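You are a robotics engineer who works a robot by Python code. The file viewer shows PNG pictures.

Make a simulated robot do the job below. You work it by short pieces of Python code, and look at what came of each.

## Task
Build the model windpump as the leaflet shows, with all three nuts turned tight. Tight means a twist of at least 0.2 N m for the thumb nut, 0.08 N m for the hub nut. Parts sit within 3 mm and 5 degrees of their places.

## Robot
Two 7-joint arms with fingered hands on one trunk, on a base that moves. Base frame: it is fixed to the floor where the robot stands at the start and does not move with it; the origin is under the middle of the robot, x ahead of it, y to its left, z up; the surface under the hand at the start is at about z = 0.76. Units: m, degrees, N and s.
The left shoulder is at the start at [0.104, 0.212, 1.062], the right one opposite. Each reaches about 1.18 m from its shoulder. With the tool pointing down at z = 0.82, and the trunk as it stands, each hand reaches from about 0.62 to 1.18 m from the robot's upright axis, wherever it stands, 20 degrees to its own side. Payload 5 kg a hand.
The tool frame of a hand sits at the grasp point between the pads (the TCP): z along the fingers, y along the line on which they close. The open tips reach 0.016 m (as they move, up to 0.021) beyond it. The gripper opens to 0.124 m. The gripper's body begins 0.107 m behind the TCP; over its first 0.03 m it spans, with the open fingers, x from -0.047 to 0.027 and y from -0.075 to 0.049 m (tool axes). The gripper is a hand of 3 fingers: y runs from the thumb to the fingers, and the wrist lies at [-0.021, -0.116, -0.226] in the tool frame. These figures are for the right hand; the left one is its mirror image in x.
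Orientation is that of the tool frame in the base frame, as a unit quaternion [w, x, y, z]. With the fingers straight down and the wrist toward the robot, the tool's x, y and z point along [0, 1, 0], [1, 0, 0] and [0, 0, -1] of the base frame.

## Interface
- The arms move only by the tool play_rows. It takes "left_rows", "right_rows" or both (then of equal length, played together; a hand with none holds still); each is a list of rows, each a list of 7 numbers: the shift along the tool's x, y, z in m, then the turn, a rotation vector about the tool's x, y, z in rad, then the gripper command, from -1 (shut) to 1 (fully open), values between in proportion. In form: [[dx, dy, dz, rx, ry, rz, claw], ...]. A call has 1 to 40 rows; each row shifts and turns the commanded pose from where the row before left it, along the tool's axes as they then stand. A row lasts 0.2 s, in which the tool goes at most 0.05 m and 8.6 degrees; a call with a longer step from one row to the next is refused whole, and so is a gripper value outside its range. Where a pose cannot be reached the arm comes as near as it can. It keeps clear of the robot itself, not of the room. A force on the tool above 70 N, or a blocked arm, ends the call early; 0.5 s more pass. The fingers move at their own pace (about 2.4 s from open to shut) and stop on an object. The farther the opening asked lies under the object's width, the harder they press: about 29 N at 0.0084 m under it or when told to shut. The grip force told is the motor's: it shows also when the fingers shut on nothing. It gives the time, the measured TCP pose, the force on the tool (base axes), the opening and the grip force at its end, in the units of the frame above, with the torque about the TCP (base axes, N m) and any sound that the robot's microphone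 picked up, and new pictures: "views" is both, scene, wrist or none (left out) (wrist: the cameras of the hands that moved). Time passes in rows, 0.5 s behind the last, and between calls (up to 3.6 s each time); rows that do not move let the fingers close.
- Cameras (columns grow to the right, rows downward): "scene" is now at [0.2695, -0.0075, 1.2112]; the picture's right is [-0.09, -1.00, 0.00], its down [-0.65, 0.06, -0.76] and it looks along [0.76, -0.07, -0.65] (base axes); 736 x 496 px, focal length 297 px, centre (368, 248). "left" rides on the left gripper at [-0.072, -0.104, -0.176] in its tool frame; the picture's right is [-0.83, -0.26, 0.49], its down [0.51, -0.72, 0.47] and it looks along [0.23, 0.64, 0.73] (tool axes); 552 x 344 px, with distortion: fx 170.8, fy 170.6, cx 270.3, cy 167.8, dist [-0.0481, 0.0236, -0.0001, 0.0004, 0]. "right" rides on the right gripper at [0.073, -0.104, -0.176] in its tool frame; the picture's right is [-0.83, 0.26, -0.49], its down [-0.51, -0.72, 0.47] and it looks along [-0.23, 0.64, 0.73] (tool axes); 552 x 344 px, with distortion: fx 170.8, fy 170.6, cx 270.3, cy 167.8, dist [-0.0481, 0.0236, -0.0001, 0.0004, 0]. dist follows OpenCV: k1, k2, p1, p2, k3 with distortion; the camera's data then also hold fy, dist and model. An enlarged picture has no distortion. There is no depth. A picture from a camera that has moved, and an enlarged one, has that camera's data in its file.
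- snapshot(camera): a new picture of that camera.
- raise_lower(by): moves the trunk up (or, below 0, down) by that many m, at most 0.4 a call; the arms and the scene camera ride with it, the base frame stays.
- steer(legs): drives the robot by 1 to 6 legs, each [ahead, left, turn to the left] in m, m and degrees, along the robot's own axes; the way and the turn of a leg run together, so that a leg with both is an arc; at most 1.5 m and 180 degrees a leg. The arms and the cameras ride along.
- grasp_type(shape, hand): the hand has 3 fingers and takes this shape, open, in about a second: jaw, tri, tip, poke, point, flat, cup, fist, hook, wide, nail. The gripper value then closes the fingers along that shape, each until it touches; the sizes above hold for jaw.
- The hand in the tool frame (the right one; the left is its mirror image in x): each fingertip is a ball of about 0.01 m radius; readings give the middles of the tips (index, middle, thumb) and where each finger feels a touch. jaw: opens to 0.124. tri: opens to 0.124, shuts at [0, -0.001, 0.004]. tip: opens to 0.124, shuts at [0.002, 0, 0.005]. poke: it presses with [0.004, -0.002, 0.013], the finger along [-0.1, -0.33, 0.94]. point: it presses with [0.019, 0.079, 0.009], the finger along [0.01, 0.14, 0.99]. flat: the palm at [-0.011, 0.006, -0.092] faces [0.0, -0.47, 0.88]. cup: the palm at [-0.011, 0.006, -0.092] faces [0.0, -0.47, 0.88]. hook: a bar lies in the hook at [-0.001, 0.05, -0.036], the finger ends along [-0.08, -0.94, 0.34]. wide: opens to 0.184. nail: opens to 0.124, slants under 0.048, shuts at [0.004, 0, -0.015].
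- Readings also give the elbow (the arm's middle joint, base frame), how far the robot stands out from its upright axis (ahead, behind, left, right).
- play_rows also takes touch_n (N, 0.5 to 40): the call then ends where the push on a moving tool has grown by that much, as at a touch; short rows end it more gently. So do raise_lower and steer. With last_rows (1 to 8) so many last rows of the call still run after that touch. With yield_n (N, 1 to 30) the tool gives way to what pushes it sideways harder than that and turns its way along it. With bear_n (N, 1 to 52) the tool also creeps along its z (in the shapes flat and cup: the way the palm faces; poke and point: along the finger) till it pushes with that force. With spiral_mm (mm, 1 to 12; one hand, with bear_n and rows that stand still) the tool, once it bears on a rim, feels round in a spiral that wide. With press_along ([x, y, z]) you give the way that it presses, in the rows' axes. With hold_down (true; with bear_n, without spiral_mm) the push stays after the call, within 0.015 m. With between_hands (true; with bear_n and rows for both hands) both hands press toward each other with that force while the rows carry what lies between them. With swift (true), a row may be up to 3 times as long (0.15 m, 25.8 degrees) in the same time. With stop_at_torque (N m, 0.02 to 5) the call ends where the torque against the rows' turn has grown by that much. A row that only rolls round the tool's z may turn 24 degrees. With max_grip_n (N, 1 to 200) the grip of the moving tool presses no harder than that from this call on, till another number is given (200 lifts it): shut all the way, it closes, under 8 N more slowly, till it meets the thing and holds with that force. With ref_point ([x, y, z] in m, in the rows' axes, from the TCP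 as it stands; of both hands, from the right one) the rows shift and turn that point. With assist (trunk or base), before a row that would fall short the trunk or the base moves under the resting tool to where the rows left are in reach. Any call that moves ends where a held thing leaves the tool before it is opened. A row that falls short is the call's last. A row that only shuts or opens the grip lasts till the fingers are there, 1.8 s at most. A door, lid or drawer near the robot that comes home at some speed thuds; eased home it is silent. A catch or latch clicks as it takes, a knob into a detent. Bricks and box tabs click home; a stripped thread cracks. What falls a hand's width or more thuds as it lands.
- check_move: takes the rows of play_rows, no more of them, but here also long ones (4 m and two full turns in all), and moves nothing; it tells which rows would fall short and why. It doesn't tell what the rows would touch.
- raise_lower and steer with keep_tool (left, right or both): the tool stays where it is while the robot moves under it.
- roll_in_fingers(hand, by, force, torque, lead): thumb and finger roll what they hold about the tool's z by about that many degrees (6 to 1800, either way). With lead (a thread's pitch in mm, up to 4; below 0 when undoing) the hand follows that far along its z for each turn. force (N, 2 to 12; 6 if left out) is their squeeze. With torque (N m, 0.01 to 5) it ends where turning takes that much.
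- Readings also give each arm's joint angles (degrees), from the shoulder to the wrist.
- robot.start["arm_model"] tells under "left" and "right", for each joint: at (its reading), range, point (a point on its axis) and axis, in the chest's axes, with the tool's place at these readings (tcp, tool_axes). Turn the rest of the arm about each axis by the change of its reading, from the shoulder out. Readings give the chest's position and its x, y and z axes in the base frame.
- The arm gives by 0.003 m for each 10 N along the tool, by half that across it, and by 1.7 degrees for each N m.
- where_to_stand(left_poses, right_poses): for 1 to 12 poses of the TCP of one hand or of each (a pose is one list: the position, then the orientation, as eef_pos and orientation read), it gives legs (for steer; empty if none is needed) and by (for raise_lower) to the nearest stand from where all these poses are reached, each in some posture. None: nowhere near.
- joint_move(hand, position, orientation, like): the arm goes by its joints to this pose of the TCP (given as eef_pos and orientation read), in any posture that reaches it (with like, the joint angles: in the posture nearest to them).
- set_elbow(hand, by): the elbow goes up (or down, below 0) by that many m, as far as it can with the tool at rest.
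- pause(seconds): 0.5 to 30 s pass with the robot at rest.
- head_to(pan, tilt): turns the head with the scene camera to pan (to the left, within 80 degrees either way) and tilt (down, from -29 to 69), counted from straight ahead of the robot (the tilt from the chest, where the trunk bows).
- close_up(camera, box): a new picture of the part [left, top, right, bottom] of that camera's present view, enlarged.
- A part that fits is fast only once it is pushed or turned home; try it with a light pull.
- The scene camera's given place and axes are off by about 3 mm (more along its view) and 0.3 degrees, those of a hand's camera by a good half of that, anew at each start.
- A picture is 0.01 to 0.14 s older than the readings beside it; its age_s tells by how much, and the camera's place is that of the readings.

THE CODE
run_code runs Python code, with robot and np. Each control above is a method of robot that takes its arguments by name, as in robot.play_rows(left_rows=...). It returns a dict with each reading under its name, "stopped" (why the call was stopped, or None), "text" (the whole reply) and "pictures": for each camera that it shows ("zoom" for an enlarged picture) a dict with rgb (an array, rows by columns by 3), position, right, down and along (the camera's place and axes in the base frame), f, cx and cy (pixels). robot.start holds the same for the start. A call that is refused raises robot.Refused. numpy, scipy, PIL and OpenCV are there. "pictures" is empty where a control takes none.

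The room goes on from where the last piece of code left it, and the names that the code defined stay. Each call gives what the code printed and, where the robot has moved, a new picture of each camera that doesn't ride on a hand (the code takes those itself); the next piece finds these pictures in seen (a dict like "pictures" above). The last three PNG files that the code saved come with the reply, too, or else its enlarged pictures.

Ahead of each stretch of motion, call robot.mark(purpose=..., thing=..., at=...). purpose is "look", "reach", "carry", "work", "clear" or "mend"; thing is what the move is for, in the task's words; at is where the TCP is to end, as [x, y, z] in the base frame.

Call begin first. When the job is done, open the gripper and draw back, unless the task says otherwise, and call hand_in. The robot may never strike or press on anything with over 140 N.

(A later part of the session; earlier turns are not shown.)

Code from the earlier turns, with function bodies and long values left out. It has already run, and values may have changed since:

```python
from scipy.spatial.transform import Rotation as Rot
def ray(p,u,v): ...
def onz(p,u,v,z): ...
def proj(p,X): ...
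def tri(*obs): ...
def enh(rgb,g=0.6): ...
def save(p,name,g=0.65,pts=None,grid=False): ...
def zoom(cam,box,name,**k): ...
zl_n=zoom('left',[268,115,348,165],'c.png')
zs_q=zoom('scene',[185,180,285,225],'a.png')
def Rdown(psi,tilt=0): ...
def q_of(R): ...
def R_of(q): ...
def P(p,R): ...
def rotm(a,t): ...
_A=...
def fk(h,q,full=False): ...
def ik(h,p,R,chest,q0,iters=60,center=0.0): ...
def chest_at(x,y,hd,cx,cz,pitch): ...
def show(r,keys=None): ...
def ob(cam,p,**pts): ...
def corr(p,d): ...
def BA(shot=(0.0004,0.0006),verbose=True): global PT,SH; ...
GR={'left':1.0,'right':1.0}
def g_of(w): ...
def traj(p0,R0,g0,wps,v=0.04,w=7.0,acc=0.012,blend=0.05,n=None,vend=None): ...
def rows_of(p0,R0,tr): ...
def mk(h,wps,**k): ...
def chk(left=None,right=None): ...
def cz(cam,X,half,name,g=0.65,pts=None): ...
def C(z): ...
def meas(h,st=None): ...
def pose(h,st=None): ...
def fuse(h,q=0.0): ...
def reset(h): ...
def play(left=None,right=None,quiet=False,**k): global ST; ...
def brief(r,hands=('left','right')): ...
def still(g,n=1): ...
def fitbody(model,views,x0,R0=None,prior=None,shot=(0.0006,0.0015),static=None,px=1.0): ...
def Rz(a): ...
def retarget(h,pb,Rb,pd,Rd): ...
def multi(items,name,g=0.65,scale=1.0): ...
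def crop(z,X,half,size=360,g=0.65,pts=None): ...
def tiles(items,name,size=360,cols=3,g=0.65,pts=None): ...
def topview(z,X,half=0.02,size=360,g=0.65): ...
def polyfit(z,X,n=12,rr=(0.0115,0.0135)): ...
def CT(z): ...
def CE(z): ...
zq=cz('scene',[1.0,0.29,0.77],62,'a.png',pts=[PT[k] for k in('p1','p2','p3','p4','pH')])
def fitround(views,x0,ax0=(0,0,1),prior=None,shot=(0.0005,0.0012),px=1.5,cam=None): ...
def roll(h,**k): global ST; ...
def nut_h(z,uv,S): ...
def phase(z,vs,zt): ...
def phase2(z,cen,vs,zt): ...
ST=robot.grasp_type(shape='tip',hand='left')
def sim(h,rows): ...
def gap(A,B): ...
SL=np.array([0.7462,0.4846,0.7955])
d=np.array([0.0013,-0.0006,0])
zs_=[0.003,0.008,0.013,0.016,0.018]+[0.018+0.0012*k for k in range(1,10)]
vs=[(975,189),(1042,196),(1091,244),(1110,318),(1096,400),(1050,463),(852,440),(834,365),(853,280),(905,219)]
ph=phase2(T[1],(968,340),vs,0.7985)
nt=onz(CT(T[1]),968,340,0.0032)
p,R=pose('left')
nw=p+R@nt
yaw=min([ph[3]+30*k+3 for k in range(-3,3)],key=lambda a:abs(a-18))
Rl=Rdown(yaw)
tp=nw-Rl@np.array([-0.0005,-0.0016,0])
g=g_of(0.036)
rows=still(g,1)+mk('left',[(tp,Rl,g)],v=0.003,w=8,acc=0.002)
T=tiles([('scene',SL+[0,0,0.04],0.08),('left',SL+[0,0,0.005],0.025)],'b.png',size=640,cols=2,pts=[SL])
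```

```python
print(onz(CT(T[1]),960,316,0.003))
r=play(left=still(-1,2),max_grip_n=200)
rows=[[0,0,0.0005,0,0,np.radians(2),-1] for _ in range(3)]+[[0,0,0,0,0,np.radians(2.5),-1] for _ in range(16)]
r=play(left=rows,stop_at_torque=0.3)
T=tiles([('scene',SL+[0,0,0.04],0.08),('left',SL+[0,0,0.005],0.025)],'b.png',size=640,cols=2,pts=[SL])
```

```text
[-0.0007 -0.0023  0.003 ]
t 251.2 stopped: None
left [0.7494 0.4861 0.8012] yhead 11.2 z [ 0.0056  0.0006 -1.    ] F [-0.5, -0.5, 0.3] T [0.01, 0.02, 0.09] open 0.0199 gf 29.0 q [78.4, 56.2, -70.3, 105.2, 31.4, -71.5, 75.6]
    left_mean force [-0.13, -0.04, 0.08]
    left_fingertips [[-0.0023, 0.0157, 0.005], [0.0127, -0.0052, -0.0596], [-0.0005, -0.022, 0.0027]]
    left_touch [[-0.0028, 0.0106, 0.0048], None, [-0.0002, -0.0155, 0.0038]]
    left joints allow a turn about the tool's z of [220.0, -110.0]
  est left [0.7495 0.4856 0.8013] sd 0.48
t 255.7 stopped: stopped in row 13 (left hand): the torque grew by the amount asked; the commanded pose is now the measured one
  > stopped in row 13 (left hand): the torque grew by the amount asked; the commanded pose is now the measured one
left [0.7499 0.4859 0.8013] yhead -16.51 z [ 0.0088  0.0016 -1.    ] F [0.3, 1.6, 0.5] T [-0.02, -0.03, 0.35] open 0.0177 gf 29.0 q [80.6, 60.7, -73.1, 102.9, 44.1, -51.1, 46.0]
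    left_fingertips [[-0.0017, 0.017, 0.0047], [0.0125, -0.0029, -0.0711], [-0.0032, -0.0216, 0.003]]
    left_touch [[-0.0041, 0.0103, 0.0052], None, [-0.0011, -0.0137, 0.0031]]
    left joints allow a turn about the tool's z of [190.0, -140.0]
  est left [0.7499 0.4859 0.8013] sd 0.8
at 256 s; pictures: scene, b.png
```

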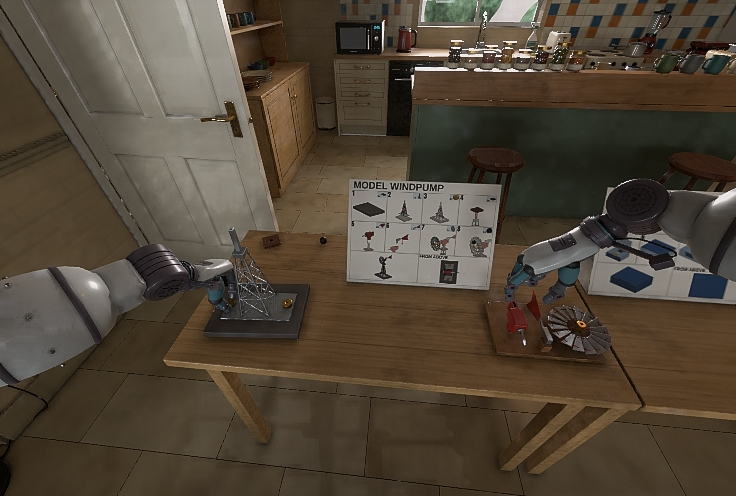

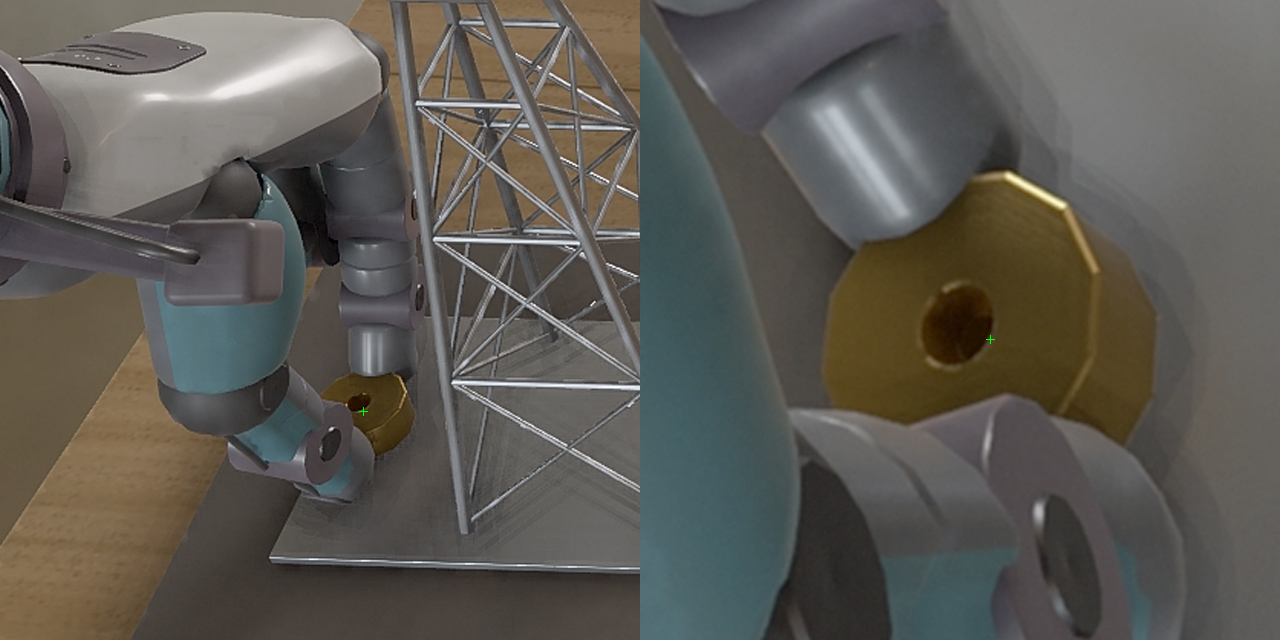

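```python
PLAT=np.array([1.0256,0.3803,0.768]); HN=np.array([0.9805,0.2025,0.775])
print('hub nut',tri((C(zs_q),612,268),(C(zl_n),407,97),(C(zq),518,240)))
def spheres(h,p,R,pts):
    sg=1 if h=='right' else -1
    cam=p+R@np.array([sg*0.073,-0.104,-0.176]); W=pts[5]; E=pts[3]; u=(E-W)/np.linalg.norm(E-W)
    S=[np.r_[W+u*d,rad] for d,rad in[(0,0.058),(0.05,0.05),(0.1,0.062),(0.14,0.075),(0.18,0.078),(0.22,0.07),(0.27,0.05),(0.33,0.05),(0.38,0.06),(0.43,0.07)]]
    S+=[np.r_[pts[1]+(E-pts[1])*t,0.065] for t in np.linspace(0.2,0.9,6)]
    S+=[np.r_[p+R@np.array(a[:3]),a[3]] for a in[(-0.01*sg,-0.07,-0.17,0.045),(0,-0.02,-0.125,0.042),(0,0.025,-0.1,0.035),(0,-0.045,-0.075,0.025),(0,0.04,-0.05,0.025),(0,0.02,0,0.015),(0,-0.025,0,0.015)]]
    S+=[np.r_[cam,0.022]]
    return np.array(S)
TC=np.array([0.7262,0.4103])
TOWER=np.array([[TC[0],TC[1],z,rad] for z,rad in[(0.80,0.048),(0.83,0.043),(0.86,0.038),(0.89,0.033),(0.92,0.028),(0.95,0.023),(0.975,0.02),(1.0,0.008),(1.02,0.008),(1.04,0.008)]])
lb0=np.array([0.776,0.163,0.76]); lb1=np.array([0.639,-0.233,0.76]); lup=np.array([0.917,0.114,1.025])-lb0
LEAF=np.array([np.r_[lb0+(lb1-lb0)*a+lup*b,0.005] for a in np.linspace(0,1,15) for b in np.linspace(0,1,11)]+[np.r_[lb0+(lb1-lb0)*a+np.array([0.15,-0.052,0])*b,0.005] for a in(0,0.1) for b in np.linspace(0,1,5)])
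def chest_now(dx=0,dy=0,dh=0):
    cp=np.array(ST['chest position']); cR=np.array(ST['chest axes']).T; b=np.r_[ST['robot x, y, heading'][:2],0]
    return b+[dx,dy,0]+Rz(dh)@(cp-b),Rz(dh)@cR
def family(h,p,R,ch,obst,n=14):
    rg=_A[h]['rg']; rs=np.random.RandomState(0); out=[]
    for i in range(n):
        q0=np.array(ST[h+'_joint angles'])+rs.randn(7)*[25,20,35,15,40,15,40]*(i>0)
        q,e,m,pts=ik(h,p,R,ch,np.clip(q0,rg[:,0],rg[:,1]),iters=35)
        if e<0.001: out.append((round(m),[round(float(gap(spheres(h,np.array(p),R,pts),o)),3) for o in obst],pts[3].round(2)))
    return out
for dx in(0,0.08,0.14):
  for yaw in(10.6,-79.4):
    f=family('left',PLAT+[0,0,0.008],Rdown(yaw),chest_now(dx,-0.17*dx),[TOWER],8); print('plat',dx,yaw,f[:1],[a[1][0] for a in f])
for dx in(0,0.08,0.14):
  for yaw in(0,-30,-60):
    for h in('left','right'):
      f=family(h,HN,Rdown(yaw),chest_now(dx,-0.17*dx),[TOWER,LEAF],6); print('hubnut',h,dx,yaw,f[:1],[a[1] for a in f][1:])
```

```text
hub nut (array([0.9798, 0.2044, 0.7733]), [0.4, 1.3, 1.0])
plat 0 10.6 [(35, [-0.045], array([0.51, 0.54, 1.09]))] [-0.045, -0.042, -0.067, -0.042, -0.044, -0.059, -0.055, -0.048]
plat 0 -79.4 [] []
plat 0.08 10.6 [(53, [-0.003], array([0.55, 0.64, 1.07]))] [-0.003, 0.001, -0.056, 0.001, -0.0, -0.035, -0.027, -0.012]
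plat 0.08 -79.4 [(8, [0.043], array([0.6 , 0.49, 1.12]))] [0.043, 0.043, 0.042, 0.044, 0.043, 0.042, 0.042, 0.043]
plat 0.14 10.6 [(49, [0.017], array([0.59, 0.68, 1.06]))] [0.017, 0.023, -0.042, 0.023, 0.022, -0.017, -0.008, 0.004]
plat 0.14 -79.4 [(48, [0.109], array([0.62, 0.64, 1.09]))] [0.109, 0.1, 0.081, 0.118, 0.113, 0.089, 0.081, 0.115]
hubnut left 0 0 [(33, [-0.002, -0.021], array([0.5 , 0.47, 1.08]))] [[-0.004, -0.021], [0.015, -0.021], [-0.004, -0.021], [-0.003, -0.021], [0.01, -0.021]]
hubnut right 0 0 [(16, [0.154, 0.005], array([0.45, 0.09, 1.13]))] [[0.154, 0.005], [0.154, 0.005], [0.154, 0.005], [0.154, 0.005], [0.154, 0.005]]
hubnut left 0 -30 [(34, [-0.039, 0.039], array([0.51, 0.48, 1.09]))] [[-0.039, 0.039], [-0.023, 0.039], [-0.038, 0.039], [-0.04, 0.039], [-0.028, 0.039]]
hubnut right 0 -30 [] []
hubnut left 0 -60 [] []
hubnut right 0 -60 [] []
hubnut left 0.08 0 [(44, [-0.051, -0.021], array([0.57, 0.55, 1.05]))] [[-0.055, -0.021], [-0.014, -0.021], [-0.055, -0.021], [-0.054, -0.021], [-0.033, -0.021]]
hubnut right 0.08 0 [(32, [0.154, 0.005], array([ 0.52, -0.05,  1.14]))] [[0.154, 0.005], [0.154, 0.005], [0.154, 0.005], [0.154, 0.005]]
hubnut left 0.08 -30 [(47, [-0.06, 0.039], array([0.57, 0.58, 1.07]))] [[-0.058, 0.039], [-0.064, 0.039], [-0.045, 0.039], [-0.056, 0.039], [-0.066, 0.039]]
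hubnut right 0.08 -30 [(27, [0.145, 0.058], array([ 0.52, -0.01,  1.11]))] [[0.145, 0.058], [0.145, 0.058], [0.145, 0.058]]
hubnut left 0.08 -60 [(45, [-0.034, 0.079], array([0.58, 0.56, 1.09]))] [[-0.038, 0.079], [-0.059, 0.079], [-0.016, 0.079], [-0.03, 0.079], [-0.052, 0.079]]
hubnut right 0.08 -60 [(15, [0.104, 0.079], array([0.52, 0.09, 1.11]))] [[0.103, 0.079], [0.106, 0.079], [0.093, 0.079]]
hubnut left 0.14 0 [(45, [-0.063, -0.021], array([0.61, 0.59, 1.04]))] [[-0.055, -0.021], [-0.036, -0.021], [-0.057, -0.021], [-0.057, -0.021], [-0.058, -0.021]]
hubnut right 0.14 0 [(38, [0.154, 0.005], array([ 0.56, -0.11,  1.13]))] [[0.154, 0.005], [0.154, 0.005], [0.154, 0.005], [0.154, 0.005]]
hubnut left 0.14 -30 [(53, [-0.034, 0.039], array([0.61, 0.62, 1.06]))] [[-0.031, 0.039], [-0.079, 0.039], [-0.024, 0.039], [-0.028, 0.039], [-0.07, 0.039]]
hubnut right 0.14 -30 [(33, [0.145, 0.046], array([ 0.56, -0.06,  1.1 ]))] [[0.145, 0.046], [0.145, 0.049], [0.145, 0.045]]
hubnut left 0.14 -60 [(53, [-0.001, 0.079], array([0.62, 0.61, 1.09]))] [[-0.005, 0.079], [-0.048, 0.079], [0.019, 0.079], [0.006, 0.079], [-0.034, 0.079]]
hubnut right 0.14 -60 [(24, [0.131, 0.052], array([0.57, 0.01, 1.09]))] [[0.13, 0.051], [0.136, 0.055], [0.114, 0.054]]
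at 256 s; pictures: none, as the robot has not moved
```

```python
PS=-15.9; U=np.array([np.cos(np.radians(PS)),np.sin(np.radians(PS)),0]); Wv=np.array([-U[1],U[0],0])
def Rhor(roll_): return Rdown(PS,90)@Rot.from_euler('z',roll_,degrees=True).as_matrix()
tests=[('left','plat place',[TC[0],TC[1],1.07],Rdown(-105.9)),('left','plat low',[TC[0],TC[1],0.99],Rdown(-105.9)),
('right','head',[0.4855,-0.197,0.835],Rdown(69.8)),('right','head place',[TC[0],TC[1],1.12],Rdown(74)),('right','tail',[0.441,-0.254,0.81],Rdown(70)),('right','tail place',[0.77,0.40,1.12],Rdown(74)),
('right','wheel0',[0.443,-0.353,0.81],Rdown(0)),('right','wheel45',[0.443,-0.353,0.81],Rdown(45)),('right','wheel-30',[0.443,-0.353,0.81],Rdown(-30))]
for ro in(0,45,90,-45,-90,180):
    for h in('right','left'):
        tests.append((h,'hor %d'%ro,np.r_[TC,1.05]-U*0.06,Rhor(ro))); tests.append((h,'hor back %d'%ro,np.r_[TC,1.05]-U*0.14,Rhor(ro)))
for h,n,p,R in tests:
    s=''
    for dx in(0,0.07,0.14):
        best=None
        rs=np.random.RandomState(0); rg=_A[h]['rg']
        for i in range(3):
            q0=np.array([95,40,-70,105,40,-70,60])+rs.randn(7)*[15,20,30,15,60,20,70]*(i>0)
            q,e,m,pts=ik(h,p,R,chest_now(dx,-0.17*dx),np.clip(q0,rg[:,0],rg[:,1]),iters=50,center=0.3)
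            if e<0.001 and (best is None or m>best[0]): best=(round(m),q.round(0).astype(int).tolist())
        s+=' | '+str(best)
    print(h,n,s)
```

```text
left plat place  | (29, [102, 50, -65, 86, 113, -86, -60]) | (32, [100, 57, -63, 99, 114, -83, -55]) | (33, [97, 64, -61, 111, 115, -80, -51])
left plat low  | (33, [96, 50, -64, 86, 109, -82, -64]) | (36, [92, 57, -63, 99, 110, -79, -59]) | (33, [81, 61, -51, 111, 107, -80, -53])
right head  | (44, [56, 70, -40, 100, 105, -67, -66]) | (35, [68, 82, -63, 109, 113, -54, -69]) | (26, [5, 70, 8, 118, 100, -68, -63])
right head place  | (32, [110, 9, -70, 77, 91, -72, -18]) | (36, [110, 13, -72, 90, 89, -70, -8]) | (38, [111, 15, -73, 101, 87, -69, 2])
right tail  | (47, [64, 79, -57, 97, 116, -60, -78]) | (38, [66, 87, -66, 106, 121, -52, -81]) | (30, [-7, 66, 21, 114, 101, -72, -73])
right tail place  | (29, [110, 6, -69, 68, 92, -73, -25]) | (34, [110, 11, -71, 83, 91, -71, -14]) | (37, [110, 14, -72, 95, 89, -70, -4])
right wheel0  | (38, [65, 90, -67, 106, 70, -27, 17]) | (30, [1, 49, 28, 114, 60, -65, -9]) | (24, [-8, 42, 37, 120, 62, -67, -14])
right wheel45  | (47, [44, 82, -37, 92, 117, -50, -66]) | (44, [5, 63, 18, 100, 96, -69, -60]) | (37, [-9, 58, 32, 107, 95, -72, -61])
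right wheel-30  | (31, [63, 89, -66, 113, 38, -45, 71]) | (23, [5, 41, 26, 121, 34, -74, 23]) | (17, [-4, 36, 34, 127, 36, -74, 19])
right hor 0  | (23, [59, 0, -72, 94, -93, -77, 83]) | (23, [52, 0, -73, 101, -98, -77, 78]) | (22, [46, -1, -76, 106, -104, -77, 74])
right hor back 0  | (22, [52, -1, -74, 100, -99, -77, 78]) | (22, [46, -1, -76, 105, -105, -77, 74]) | (21, [40, -2, -80, 109, -110, -78, 71])
left hor 0  | (22, [38, 58, -44, 122, -91, -58, 127]) | (15, [39, 66, -54, 129, -91, -69, 125]) | (8, [4, -12, 19, 136, 124, -30, -113])
left hor back 0  | (14, [34, 67, -49, 130, -92, -68, 126]) | (8, [33, 73, -57, 136, -96, -77, 124]) | (3, [26, 77, -61, 141, -102, -84, 122])
right hor 45  | (9, [53, -14, -63, 82, -99, -93, 121]) | (9, [46, -14, -65, 89, -105, -94, 117]) | (9, [39, -14, -68, 95, -111, -94, 114])
right hor back 45  | (8, [46, -15, -66, 89, -106, -94, 117]) | (8, [39, -15, -69, 94, -112, -95, 114]) | (8, [32, -15, -73, 98, -118, -95, 112])
left hor 45  | (22, [60, 74, -66, 122, -99, -45, 108]) | (14, [55, 80, -68, 130, -99, -50, 104]) | (7, [7, 2, 24, 137, 108, -45, -123])
left hor back 45  | (13, [15, 5, 22, 131, 105, -44, -121]) | (7, [49, 87, -70, 137, -103, -58, 102]) | (1, [-2, -3, 31, 143, 115, -51, -127])
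right hor 90  | None | None | None
right hor back 90  | None | None | None
left hor 90  | (17, [65, 80, -62, 127, -91, -13, 71]) | (8, [11, 46, 8, 136, 87, -26, -123]) | (1, [1, 34, 19, 143, 89, -36, -128])
left hor back 90  | (8, [10, 40, 12, 136, 88, -33, -126]) | (1, [62, 96, -74, 143, -94, -28, 68]) | None
right hor -45  | (34, [71, 11, -81, 107, -66, -65, 38]) | (30, [64, 10, -81, 114, -69, -66, 31]) | (25, [53, 8, -79, 119, -76, -62, 24])
right hor back -45  | (30, [63, 9, -81, 114, -70, -66, 30]) | (25, [55, 8, -82, 119, -75, -66, 24]) | (21, [29, 2, -71, 123, -90, -45, 17])
left hor -45  | (19, [25, 30, -22, 125, -78, -54, 135]) | (11, [19, 38, -26, 133, -80, -62, 137]) | (4, [12, 43, -29, 140, -85, -69, 139])
left hor back -45  | (10, [17, 39, -25, 134, -80, -62, 138]) | (4, [8, 43, -26, 140, -85, -67, 140]) | None
right hor -90  | (29, [60, 6, -63, 115, -27, -56, -38]) | (22, [55, 5, -66, 122, -32, -61, -40]) | (16, [49, 4, -70, 128, -38, -65, -43])
right hor back -90  | (22, [55, 5, -67, 122, -33, -62, -40]) | (17, [63, 6, -80, 127, -37, -75, -31]) | (13, [49, 3, -80, 131, -45, -74, -41])
left hor -90  | (12, [24, 1, -9, 132, -53, -54, 129]) | (4, [15, 2, -11, 140, -55, -55, 130]) | None
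left hor back -90  | (3, [14, 2, -9, 141, -54, -54, 129]) | None | None
right hor 180  | (17, [120, -6, -105, 101, 43, -97, -64]) | (13, [126, -10, -109, 108, 51, -99, -53]) | (8, [131, -15, -110, 113, 57, -100, -43])
right hor back 180  | (12, [127, -11, -109, 107, 52, -99, -52]) | (7, [131, -16, -109, 113, 58, -101, -43]) | (1, [135, -22, -108, 117, 64, -103, -34])
left hor 180  | (6, [81, 67, -66, 138, 27, -70, -111]) | None | None
left hor back 180  | None | None | None
at 256 s; pictures: none, as the robot has not moved
```

```python
robot.mark(purpose='clear',thing='thumb nut',at=[0.785,0.57,0.90])
g=g_of(0.042)
r=play(left=still(g,1),quiet=True)
p,R=pose('left')
rows=mk('left',[(p+[0.002,0.01,0.05],None,g),([0.77,0.545,0.885],Rdown(-32),g),([0.80,0.565,0.90],Rdown(-62),g_of(0.08))],v=0.025,acc=0.007,blend=0.025)
s=sim('left',rows); print(len(rows),[round(float(gap(b[0],TOWER)),3) for b in s])
r=play(left=rows)
robot.mark(purpose='reach',thing='platform',at=[1.026,0.38,0.777])
ST=robot.grasp_type(shape='jaw',hand='left'); GR['left']=1.0
ST=robot.steer(legs=[[0.13,0,0]],keep_tool='right'); reset('left'); reset('right'); brief(ST); print(ST['robot x, y, heading'],ST['left_elbow'],ST['right_elbow'])
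zl=cz('left',PLAT,60,'a.png',pts=[PT[k] for k in('p1','p2','p3','p4','pH')])
zsT=cz('scene',[0.74,0.41,0.91],115,'b.png')
```

```text
13 [-0.018, -0.014, -0.007, 0.007, 0.027, 0.047, 0.06, 0.068, 0.075, 0.081, 0.085, 0.087, 0.088]
t 260.5 stopped: None
left [0.7999 0.5635 0.9004] yhead -62.34 z [ 0.0034  0.0029 -1.    ] F [-0.4, -0.2, 0.2] T [-0.01, 0.02, 0.0] open 0.0784 gf 0.1 q [89.3, 61.4, -67.3, 82.6, 100.8, -57.5, -40.9]
    left_fingertips [[-0.0001, 0.0484, 0.0054], [0.0136, -0.0032, -0.0569], [0.0002, -0.0498, 0.0044]]
    left joints allow a turn about the tool's z of [140.0, -200.0]
  est left [0.8    0.5643 0.9002] sd 0.54
t 264.8 stopped: None
left [0.9272 0.5419 0.9   ] yhead -62.46 z [ 0.0034  0.0029 -1.    ] F [-1.2, 0.2, 0.1] T [0.03, 0.01, 0.0] open 0.1174 gf 0.0 q [89.3, 61.4, -67.3, 82.6, 100.8, -57.5, -40.8]
    left_fingertips [[-0.0076, 0.0714, 0.0033], [0.0166, 0.0724, 0.0048], [0.0005, -0.0726, 0.002]]
right [ 0.482  -0.1956  0.9131] yhead 69.49 z [-0.0013  0.0043 -1.    ] F [-0.8, -0.2, -0.7] T [0.0, -0.03, 0.01] open 0.0591 gf 0.0 q [105.3, 92.6, -95.5, 120.2, 116.8, -55.9, -65.3]
    right_fingertips [[0.0, 0.0392, 0.0049], [-0.0124, -0.0048, -0.0573], [-0.0001, -0.0409, 0.0029]]
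[0.0833, 0.2771, -9.8] [0.4899, 0.8344, 1.1564] [0.0457, -0.4141, 1.2504]
at 266 s; pictures: scene, a.png, b.png
```

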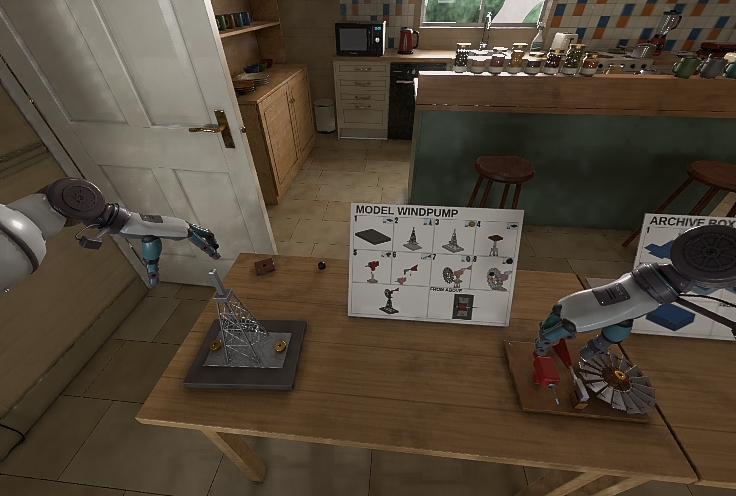

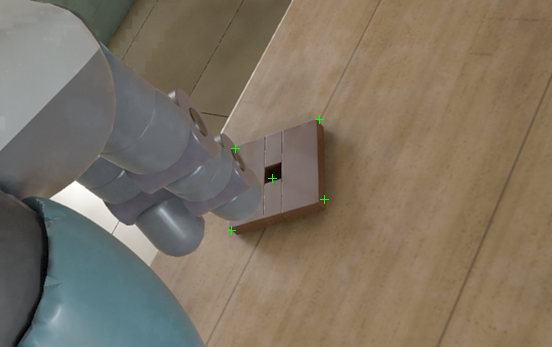

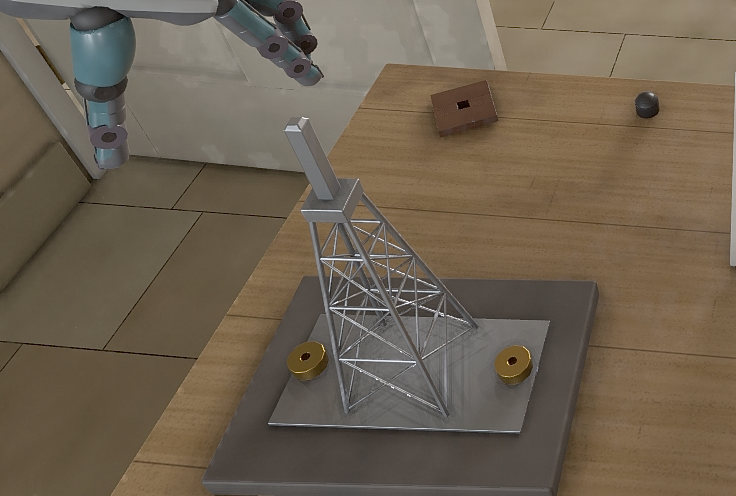

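```python
zsP=cz('scene',[TC[0],TC[1],1.0],62,'a.png')
zrP=cz('right',[TC[0],TC[1],0.95],60,'c.png')
Rp_=Rdown(-79.4)
tp=np.r_[PLAT[:2],0.808]-Rp_@np.array([0.002,-0.0005,0])
rows=mk('left',[(tp+[-0.012,0.02,0.045],Rp_,g_of(0.082)),(tp,Rp_,g_of(0.082))],v=0.025,acc=0.006,blend=0.03)
chk(left=rows)
r=play(left=rows); print(ST['left_elbow'])
zl=cz('left',PLAT,70,'b.png',pts=[PT[k] for k in('p1','p2','p3','p4','pH')])
```

```text
every row is in reach
left fingertips at the last pose, as now bent (base frame): [[1.03, 0.308, 0.804], [1.053, 0.312, 0.803], [1.01, 0.451, 0.806]]
t 271.7 stopped: None
left [1.0239 0.3807 0.8067] yhead -78.98 z [-0.0026  0.0058 -1.    ] F [0.2, 1.1, 0.5] T [-0.03, 0.01, -0.01] open 0.0828 gf 0.1 q [92.0, 32.8, -68.1, 49.0, 102.7, -64.6, -65.3]
    left_fingertips [[-0.0083, 0.0512, 0.0049], [0.0153, 0.0515, 0.0047], [-0.0005, -0.0515, 0.0036]]
    left joints allow a turn about the tool's z of [20.0, -190.0]
  est left [1.0238 0.3802 0.8072] sd 0.63
[0.6082, 0.6363, 1.1003]
at 272 s; pictures: scene, a.png, c.png, b.png
```

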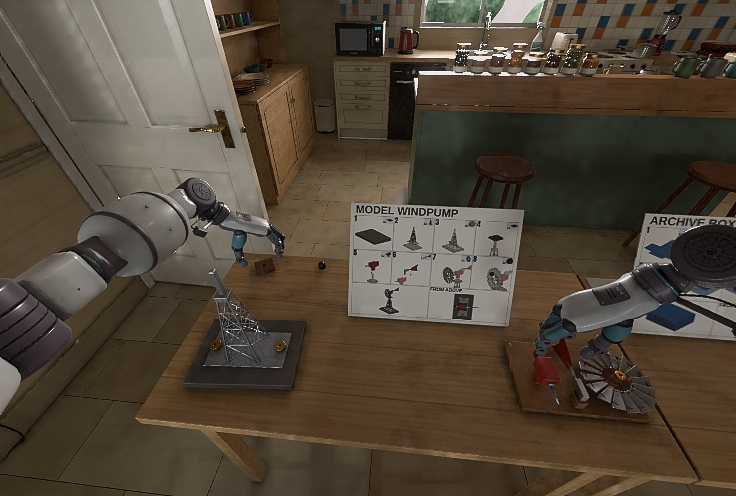

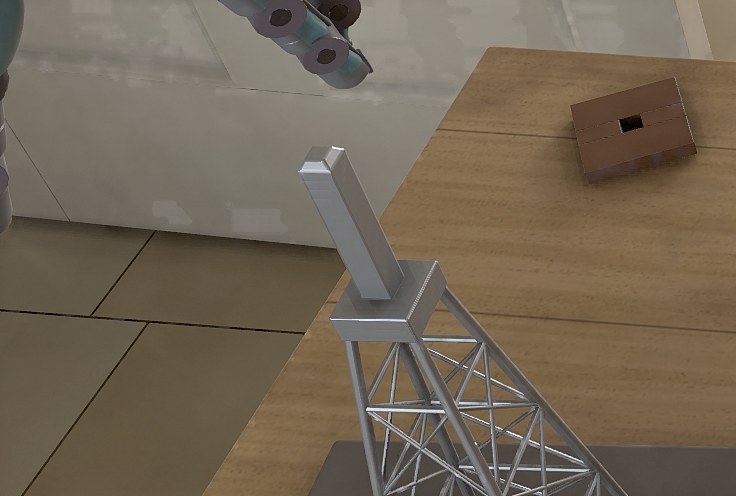

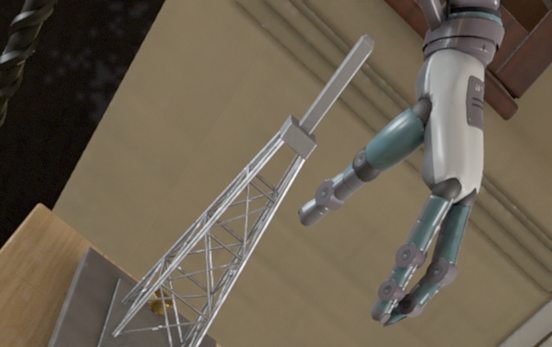

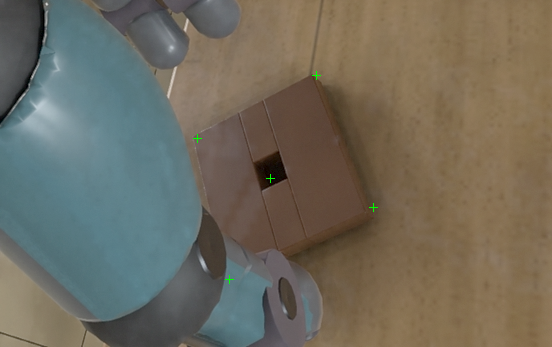

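```python
for n,a,b in[('p1',(198,137),(676,78)),('p2',(314,75),(694,143)),('p3',(367,208),(586,173)),('h',(270.5,171),(631,122))]: print(n,tri((C(zl),*a),(C(zsP),*b)))
X=np.array([onz(CE(zl),*uv,0.7685) for uv in[(198,137),(314,75),(367,208),(253,163),(279,151),(287,178),(262,191)]]); print(X)
print(np.linalg.norm(X[0]-X[1]),np.linalg.norm(X[2]-X[1]),[round(np.linalg.norm(X[3+i]-X[3+(i+1)%4]),4) for i in range(4)])
print(np.degrees(np.arctan2(*(X[0]-X[1])[1::-1])),np.degrees(np.arctan2(*(X[2]-X[1])[1::-1])),(X[0]+X[2])/2,X[3:].mean(0))
print('post top',tri((C(zsP),321,155),(C(zrP),369,39)))
print('cap',[onz(C(zsP),*uv,0.9795) for uv in[(331,318),(408,320),(437,261)]])
```

```text
p1 (array([1.0575, 0.3571, 0.7673]), [0.2, 0.2])
p2 (array([1.0036, 0.3484, 0.7674]), [0.5, 0.5])
p3 (array([0.9941, 0.4025, 0.7685]), [0.8, 0.8])
h (array([1.0269, 0.3804, 0.7686]), [0.3, 0.3])
[[1.0564 0.3586 0.7685]
 [1.0035 0.3494 0.7685]
 [0.9946 0.4025 0.7685]
 [1.0338 0.3759 0.7685]
 [1.0226 0.3744 0.7685]
 [1.0211 0.3851 0.7685]
 [1.0316 0.3871 0.7685]]
0.05370168108197012 0.05384734386050556 [np.float64(0.0112), np.float64(0.0108), np.float64(0.0107), np.float64(0.0114)]
9.894311340519522 99.54810257249929 [1.0255 0.3805 0.7685] [1.0273 0.3806 0.7685]
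post top (array([0.7239, 0.4102, 1.0434]), [0.5, 0.5])
cap [array([0.7184, 0.4269, 0.9795]), array([0.7113, 0.4028, 0.9795]), array([0.7355, 0.3959, 0.9795])]
at 272 s; pictures: none, as the robot has not moved
```

```python
Rp_=Rdown(-80.2)
tp=np.array([1.026,0.3805,0])-Rp_@np.array([0.0025,-0.0005,0])
rows=mk('left',[([tp[0],tp[1],0.787],Rp_,g_of(0.07)),([tp[0],tp[1],0.772],Rp_,g_of(0.07))],v=0.005,acc=0.003,blend=0.003)
r=play(left=rows,touch_n=4)
r=play(left=still(g_of(0.07),3),bear_n=4)
zl=cz('left',PLAT,60,'a.png')
```

```text
t 274.1 stopped: stopped in row 9 (left hand): the force on the tool changed by as much as was asked; the commanded pose now lies on the row's line, as far along as the tool got
  > stopped in row 9 (left hand): the force on the tool changed by as much as was asked; the commanded pose now lies on the row's line, as far along as the tool got
left [1.0242 0.3796 0.776 ] yhead -80.13 z [ 0.0045 -0.0056 -1.    ] F [-0.6, -0.6, 0.1] T [0.01, -0.03, 0.01] open 0.0705 gf 0.1 q [90.1, 30.9, -66.6, 45.4, 102.9, -64.2, -69.7]
    left_fingertips [[-0.0087, 0.0453, 0.0045], [0.0154, 0.0451, 0.0046], [0.0003, -0.0458, 0.0031]]
    left joints allow a turn about the tool's z of [20.0, -190.0]
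  est left [1.0242 0.3796 0.776 ] sd 0.8
t 274.9 stopped: None
left [1.0241 0.3793 0.7757] yhead -80.13 z [ 0.0065 -0.0055 -1.    ] F [0.2, 0.6, 5.0] T [0.11, 0.03, 0.01] open 0.0705 gf 0.0 q [90.0, 30.8, -66.6, 45.2, 102.9, -64.2, -69.8]
    left_mean force [-0.07, 0.08, 3.08]
    left_fingertips [[-0.0087, 0.0453, 0.0045], [0.0154, 0.0451, 0.0046], [0.0003, -0.0458, 0.0031]]
    left_touch [None, [0.0105, 0.0429, 0.0153], [-0.0048, -0.0517, 0.0159]]
    left joints allow a turn about the tool's z of [20.0, -190.0]
  est left [1.0241 0.3793 0.7757] sd 0.8
at 275 s; pictures: scene, a.png
```

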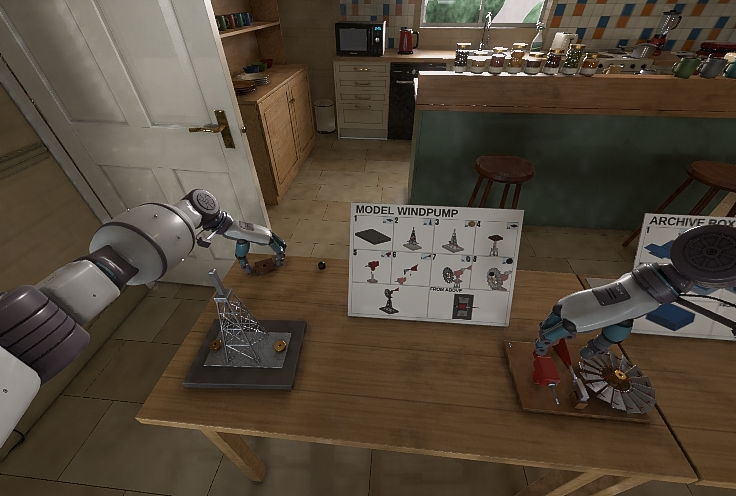

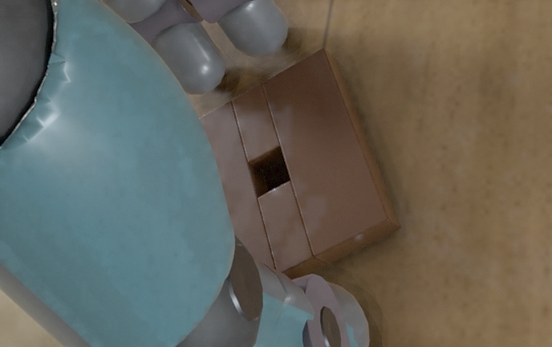

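```python
r=play(left=still(-1,4),bear_n=3,max_grip_n=7)
zl=cz('left',PLAT,60,'a.png')
T=tiles([('scene',PLAT+[0,0,0.01],0.06)],'b.png',size=640,cols=1)
```

```text
t 276.1 stopped: None
left [1.024  0.3792 0.7762] yhead -80.13 z [ 0.0045 -0.0056 -1.    ] F [0.8, -0.1, 3.9] T [0.11, 0.03, 0.0] open 0.0502 gf 7.4 q [90.0, 30.9, -66.5, 45.2, 102.8, -64.2, -69.7]
    left_mean force [-0.04, 0.48, 3.85]
    left_fingertips [[-0.0085, 0.0322, 0.0049], [0.0164, 0.032, 0.0049], [-0.0004, -0.0408, 0.0039]]
    left_touch [[-0.0112, 0.0292, 0.0124], [0.0157, 0.0239, 0.0082], [-0.0014, -0.039, 0.0109]]
    left joints allow a turn about the tool's z of [20.0, -190.0]
  est left [1.024  0.3792 0.7762] sd 0.8
at 276 s; pictures: scene, a.png, b.png
```

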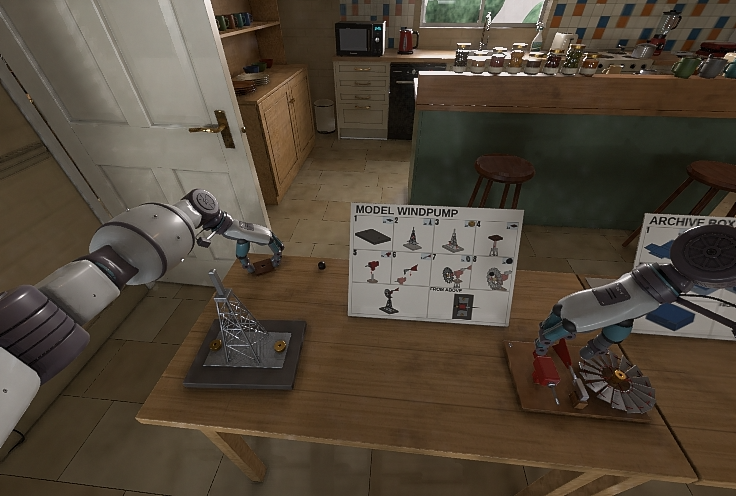

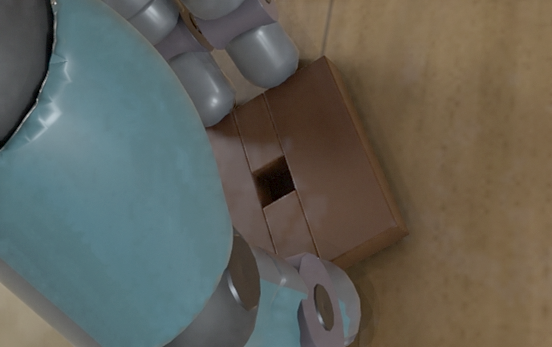

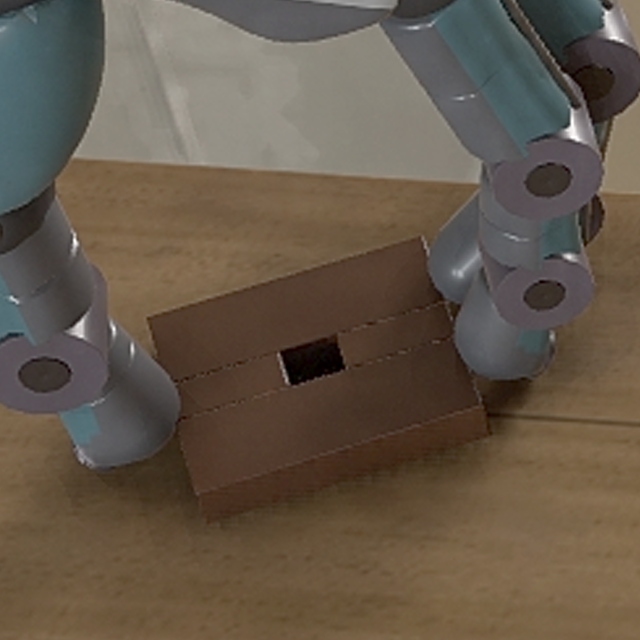

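```python
robot.mark(purpose='carry',thing='platform',at=[0.725,0.41,0.995])
r=play(left=[[0,0,-d,0,0,0,-1] for d in(0.002,0.004,0.007,0.008,0.008,0.005)])
zl=cz('left',PLAT+[0,0,0.034],60,'a.png')
T=tiles([('scene',PLAT+[0,0,0.035],0.06)],'b.png',size=640,cols=1)
```

```text
t 277.6 stopped: stopped in row 5 (left hand): the held thing left the tool; the commanded pose is now the measured one
  > stopped in row 5 (left hand): the held thing left the tool; the commanded pose is now the measured one
left [1.0249 0.3774 0.7908] yhead -80.25 z [ 0.0065 -0.0055 -1.    ] F [0.0, -1.0, -0.2] T [-0.03, 0.02, -0.01] open 0.0273 gf 0.0 q [90.5, 31.4, -66.0, 46.6, 102.3, -64.9, -68.4]
    left_fingertips [[-0.0072, 0.0217, 0.0052], [0.0161, 0.0232, 0.0047], [-0.0002, -0.0272, 0.0048]]
    left joints allow a turn about the tool's z of [20.0, -190.0]
  est left [1.0249 0.3774 0.7908] sd 0.8
at 278 s; pictures: scene, a.png, b.png
```

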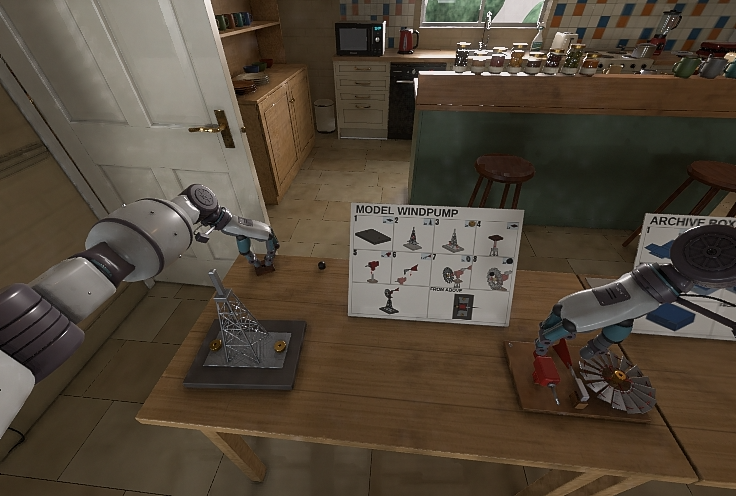

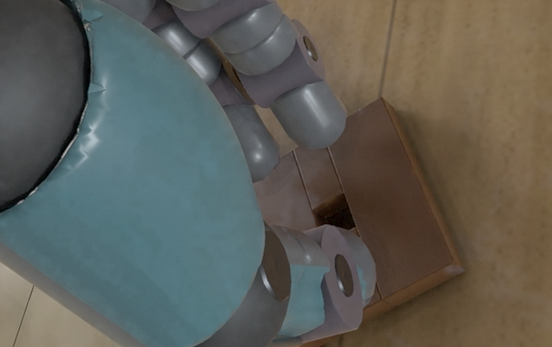

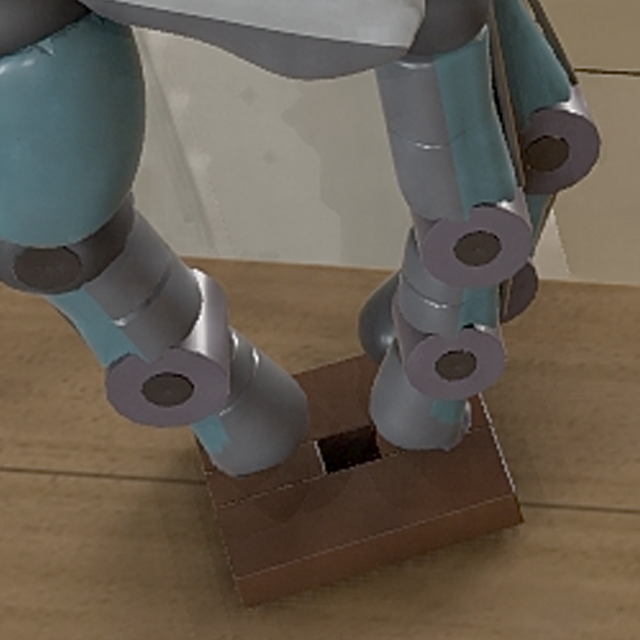

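```python
robot.mark(purpose='mend',thing='platform',at=[1.026,0.382,0.775])
ST=robot.grasp_type(shape='nail',hand='left'); GR['left']=1.0; fuse('left'); brief(ST,['left'])
r=play(left=still(g_of(0.064),1))
zl=cz('left',PLAT+[0,0,0.01],70,'a.png')
T=tiles([('scene',PLAT+[0,0,0.03],0.075)],'b.png',size=720,cols=1)
```

```text
t 279.1 stopped: None
left [1.0245 0.3775 0.7909] yhead -80.25 z [ 0.0065 -0.0055 -1.    ] F [-0.3, 0.1, -0.4] T [0.02, 0.04, -0.03] open 0.1103 gf 0.0 q [90.5, 31.4, -66.0, 46.6, 102.3, -64.9, -68.4]
    left_fingertips [[-0.0011, 0.0691, 0.0042], [0.0128, -0.0075, -0.0528], [-0.0002, -0.0685, 0.0029]]
t 280.9 stopped: None
left [1.0245 0.3775 0.7908] yhead -80.25 z [ 0.0065 -0.0055 -1.    ] F [0.2, 0.3, -0.2] T [0.01, -0.01, -0.02] open 0.0637 gf 0.0 q [90.5, 31.4, -66.0, 46.6, 102.3, -64.9, -68.4]
    left_mean force [-0.34, 0.15, -0.05]
    left_fingertips [[0.0006, 0.042, -0.0015], [0.0137, -0.0045, -0.0572], [-0.0013, -0.0429, -0.0042]]
    left joints allow a turn about the tool's z of [20.0, -190.0]
  est left [1.0246 0.3775 0.7908] sd 0.48
at 281 s; pictures: scene, a.png, b.png
```

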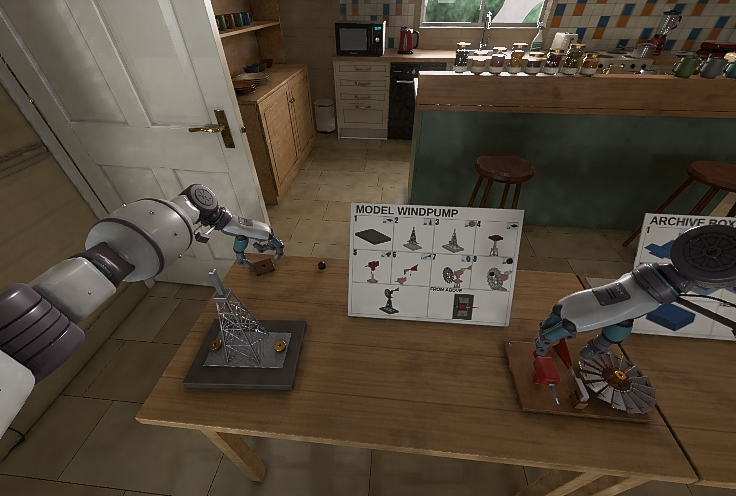

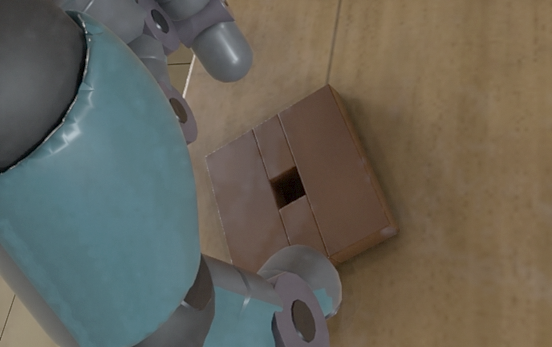

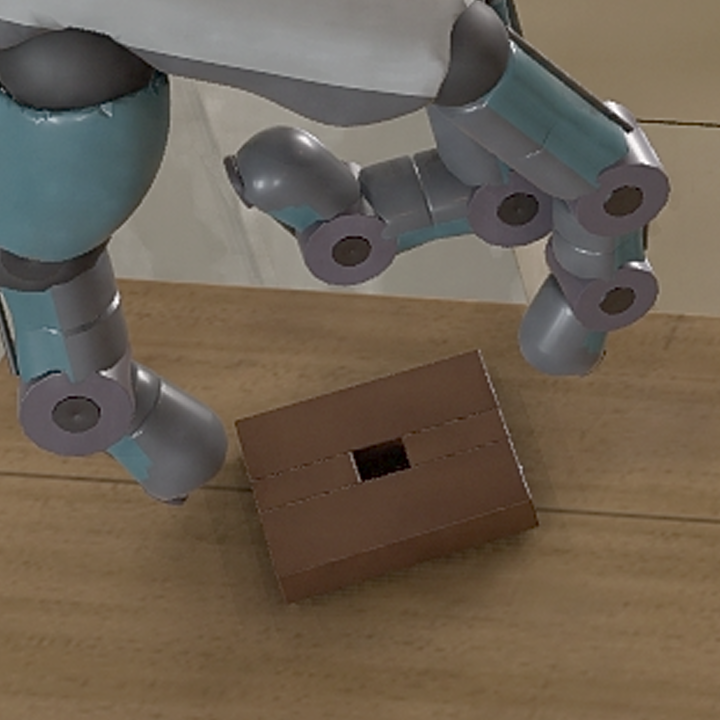

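```python
X=np.array([onz(CE(zl),*uv,0.768) for uv in[(205,157),(328,85),(388,226),(270,180),(297,167),(306,196),(279,208)]]); print(X)
cen=(X[0]+X[2])/2; ya=(np.degrees(np.arctan2(*(X[0]-X[1])[1::-1]))-90+np.degrees(np.arctan2(*(X[2]-X[1])[1::-1]))-180)/2; print(cen,X[3:].mean(0),ya)
Rp_=Rdown(ya,1.5)
tp=cen-Rp_@np.array([-0.0015,-0.0005,0]); print(tp,pose('left')[0])
g=g_of(0.060)
rows=mk('left',[([tp[0],tp[1],0.781],Rp_,g),([tp[0],tp[1],0.762],Rp_,g)],v=0.004,acc=0.003,blend=0.002)
for row in rows: row[6]=g
r=play(left=rows,touch_n=3)
T=tiles([('scene',PLAT+[0,0,0.01],0.06),('left',PLAT,0.045)],'b.png',size=640,cols=2)
```

```text
[[1.0596 0.3588 0.768 ]
 [1.0051 0.3485 0.768 ]
 [0.995  0.4031 0.768 ]
 [1.0333 0.3762 0.768 ]
 [1.0223 0.3748 0.768 ]
 [1.0206 0.3858 0.768 ]
 [1.0313 0.3869 0.768 ]]
[1.0273 0.3809 0.768 ] [1.0269 0.381  0.768 ] -79.40935444303477
[1.0288 0.3807 0.768 ] [1.0246 0.3775 0.7908]
t 283.2 stopped: stopped in row 9 (left hand): the force on the tool changed by as much as was asked; the commanded pose now lies on the row's line, as far along as the tool got
  > stopped in row 9 (left hand): the force on the tool changed by as much as was asked; the commanded pose now lies on the row's line, as far along as the tool got
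left [1.03   0.3814 0.7685] yhead -79.56 z [ 0.0082 -0.0233 -0.9997] F [0.5, -0.2, 0.2] T [0.0, -0.01, -0.03] open 0.0601 gf 0.1 q [89.2, 29.8, -64.5, 42.6, 102.8, -64.4, -71.7]
    left_fingertips [[-0.001, 0.0395, -0.0047], [0.0134, -0.0035, -0.0572], [-0.0011, -0.0409, -0.007]]
    left_touch [None, None, [0.0042, -0.0395, 0.007]]
    left joints allow a turn about the tool's z of [20.0, -180.0]
  est left [1.03   0.3814 0.7685] sd 0.8
at 283 s; pictures: scene, b.png
```

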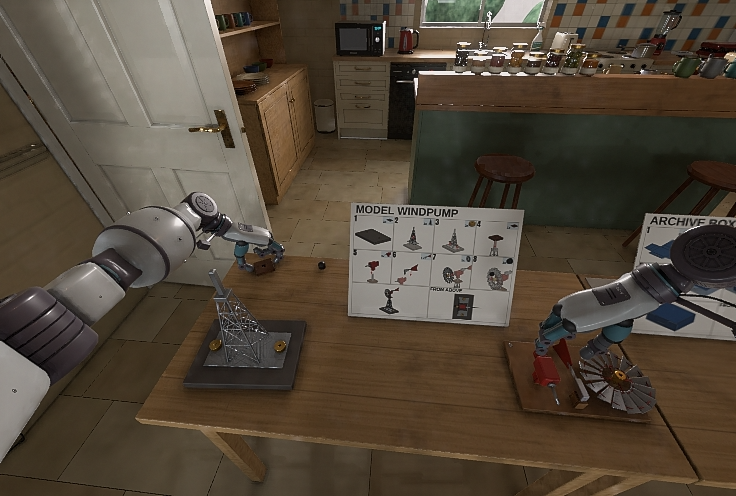

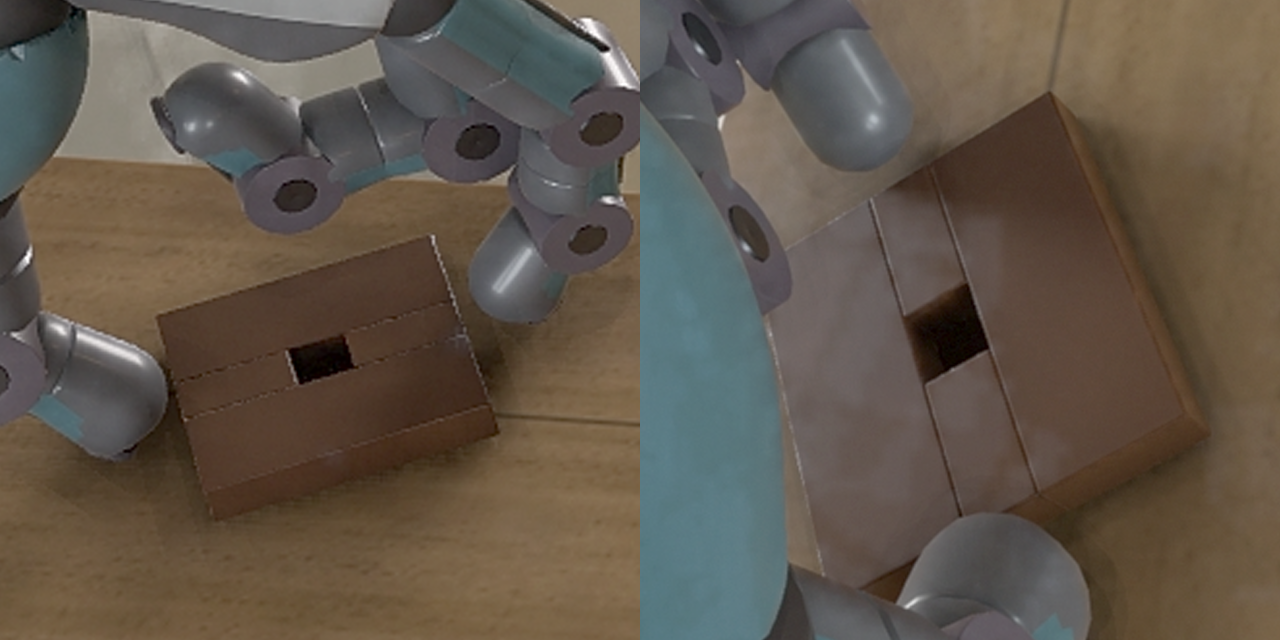

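```python
g=g_of(0.048)
r=play(left=[[0,0,-0.001,0,0,0,g]]+still(g,2))
T=tiles([('scene',PLAT+[0,0,0.01],0.055),('left',PLAT,0.045)],'b.png',size=700,cols=2)
```

```text
t 284.3 stopped: None
left [1.0293 0.3816 0.7697] yhead -79.68 z [ 0.0083 -0.0253 -0.9996] F [-0.8, -0.8, 0.4] T [0.01, 0.0, 0.05] open 0.0454 gf 7.0 q [89.2, 29.9, -64.4, 42.8, 102.8, -64.4, -71.7]
    left_mean force [0.4, 0.28, -0.08]
    left_fingertips [[-0.003, 0.0311, -0.013], [0.0123, -0.0043, -0.0599], [-0.0016, -0.033, -0.0132]]
    left joints allow a turn about the tool's z of [20.0, -190.0]
  est left [1.0296 0.3815 0.7696] sd 0.57
at 284 s; pictures: scene, b.png
```

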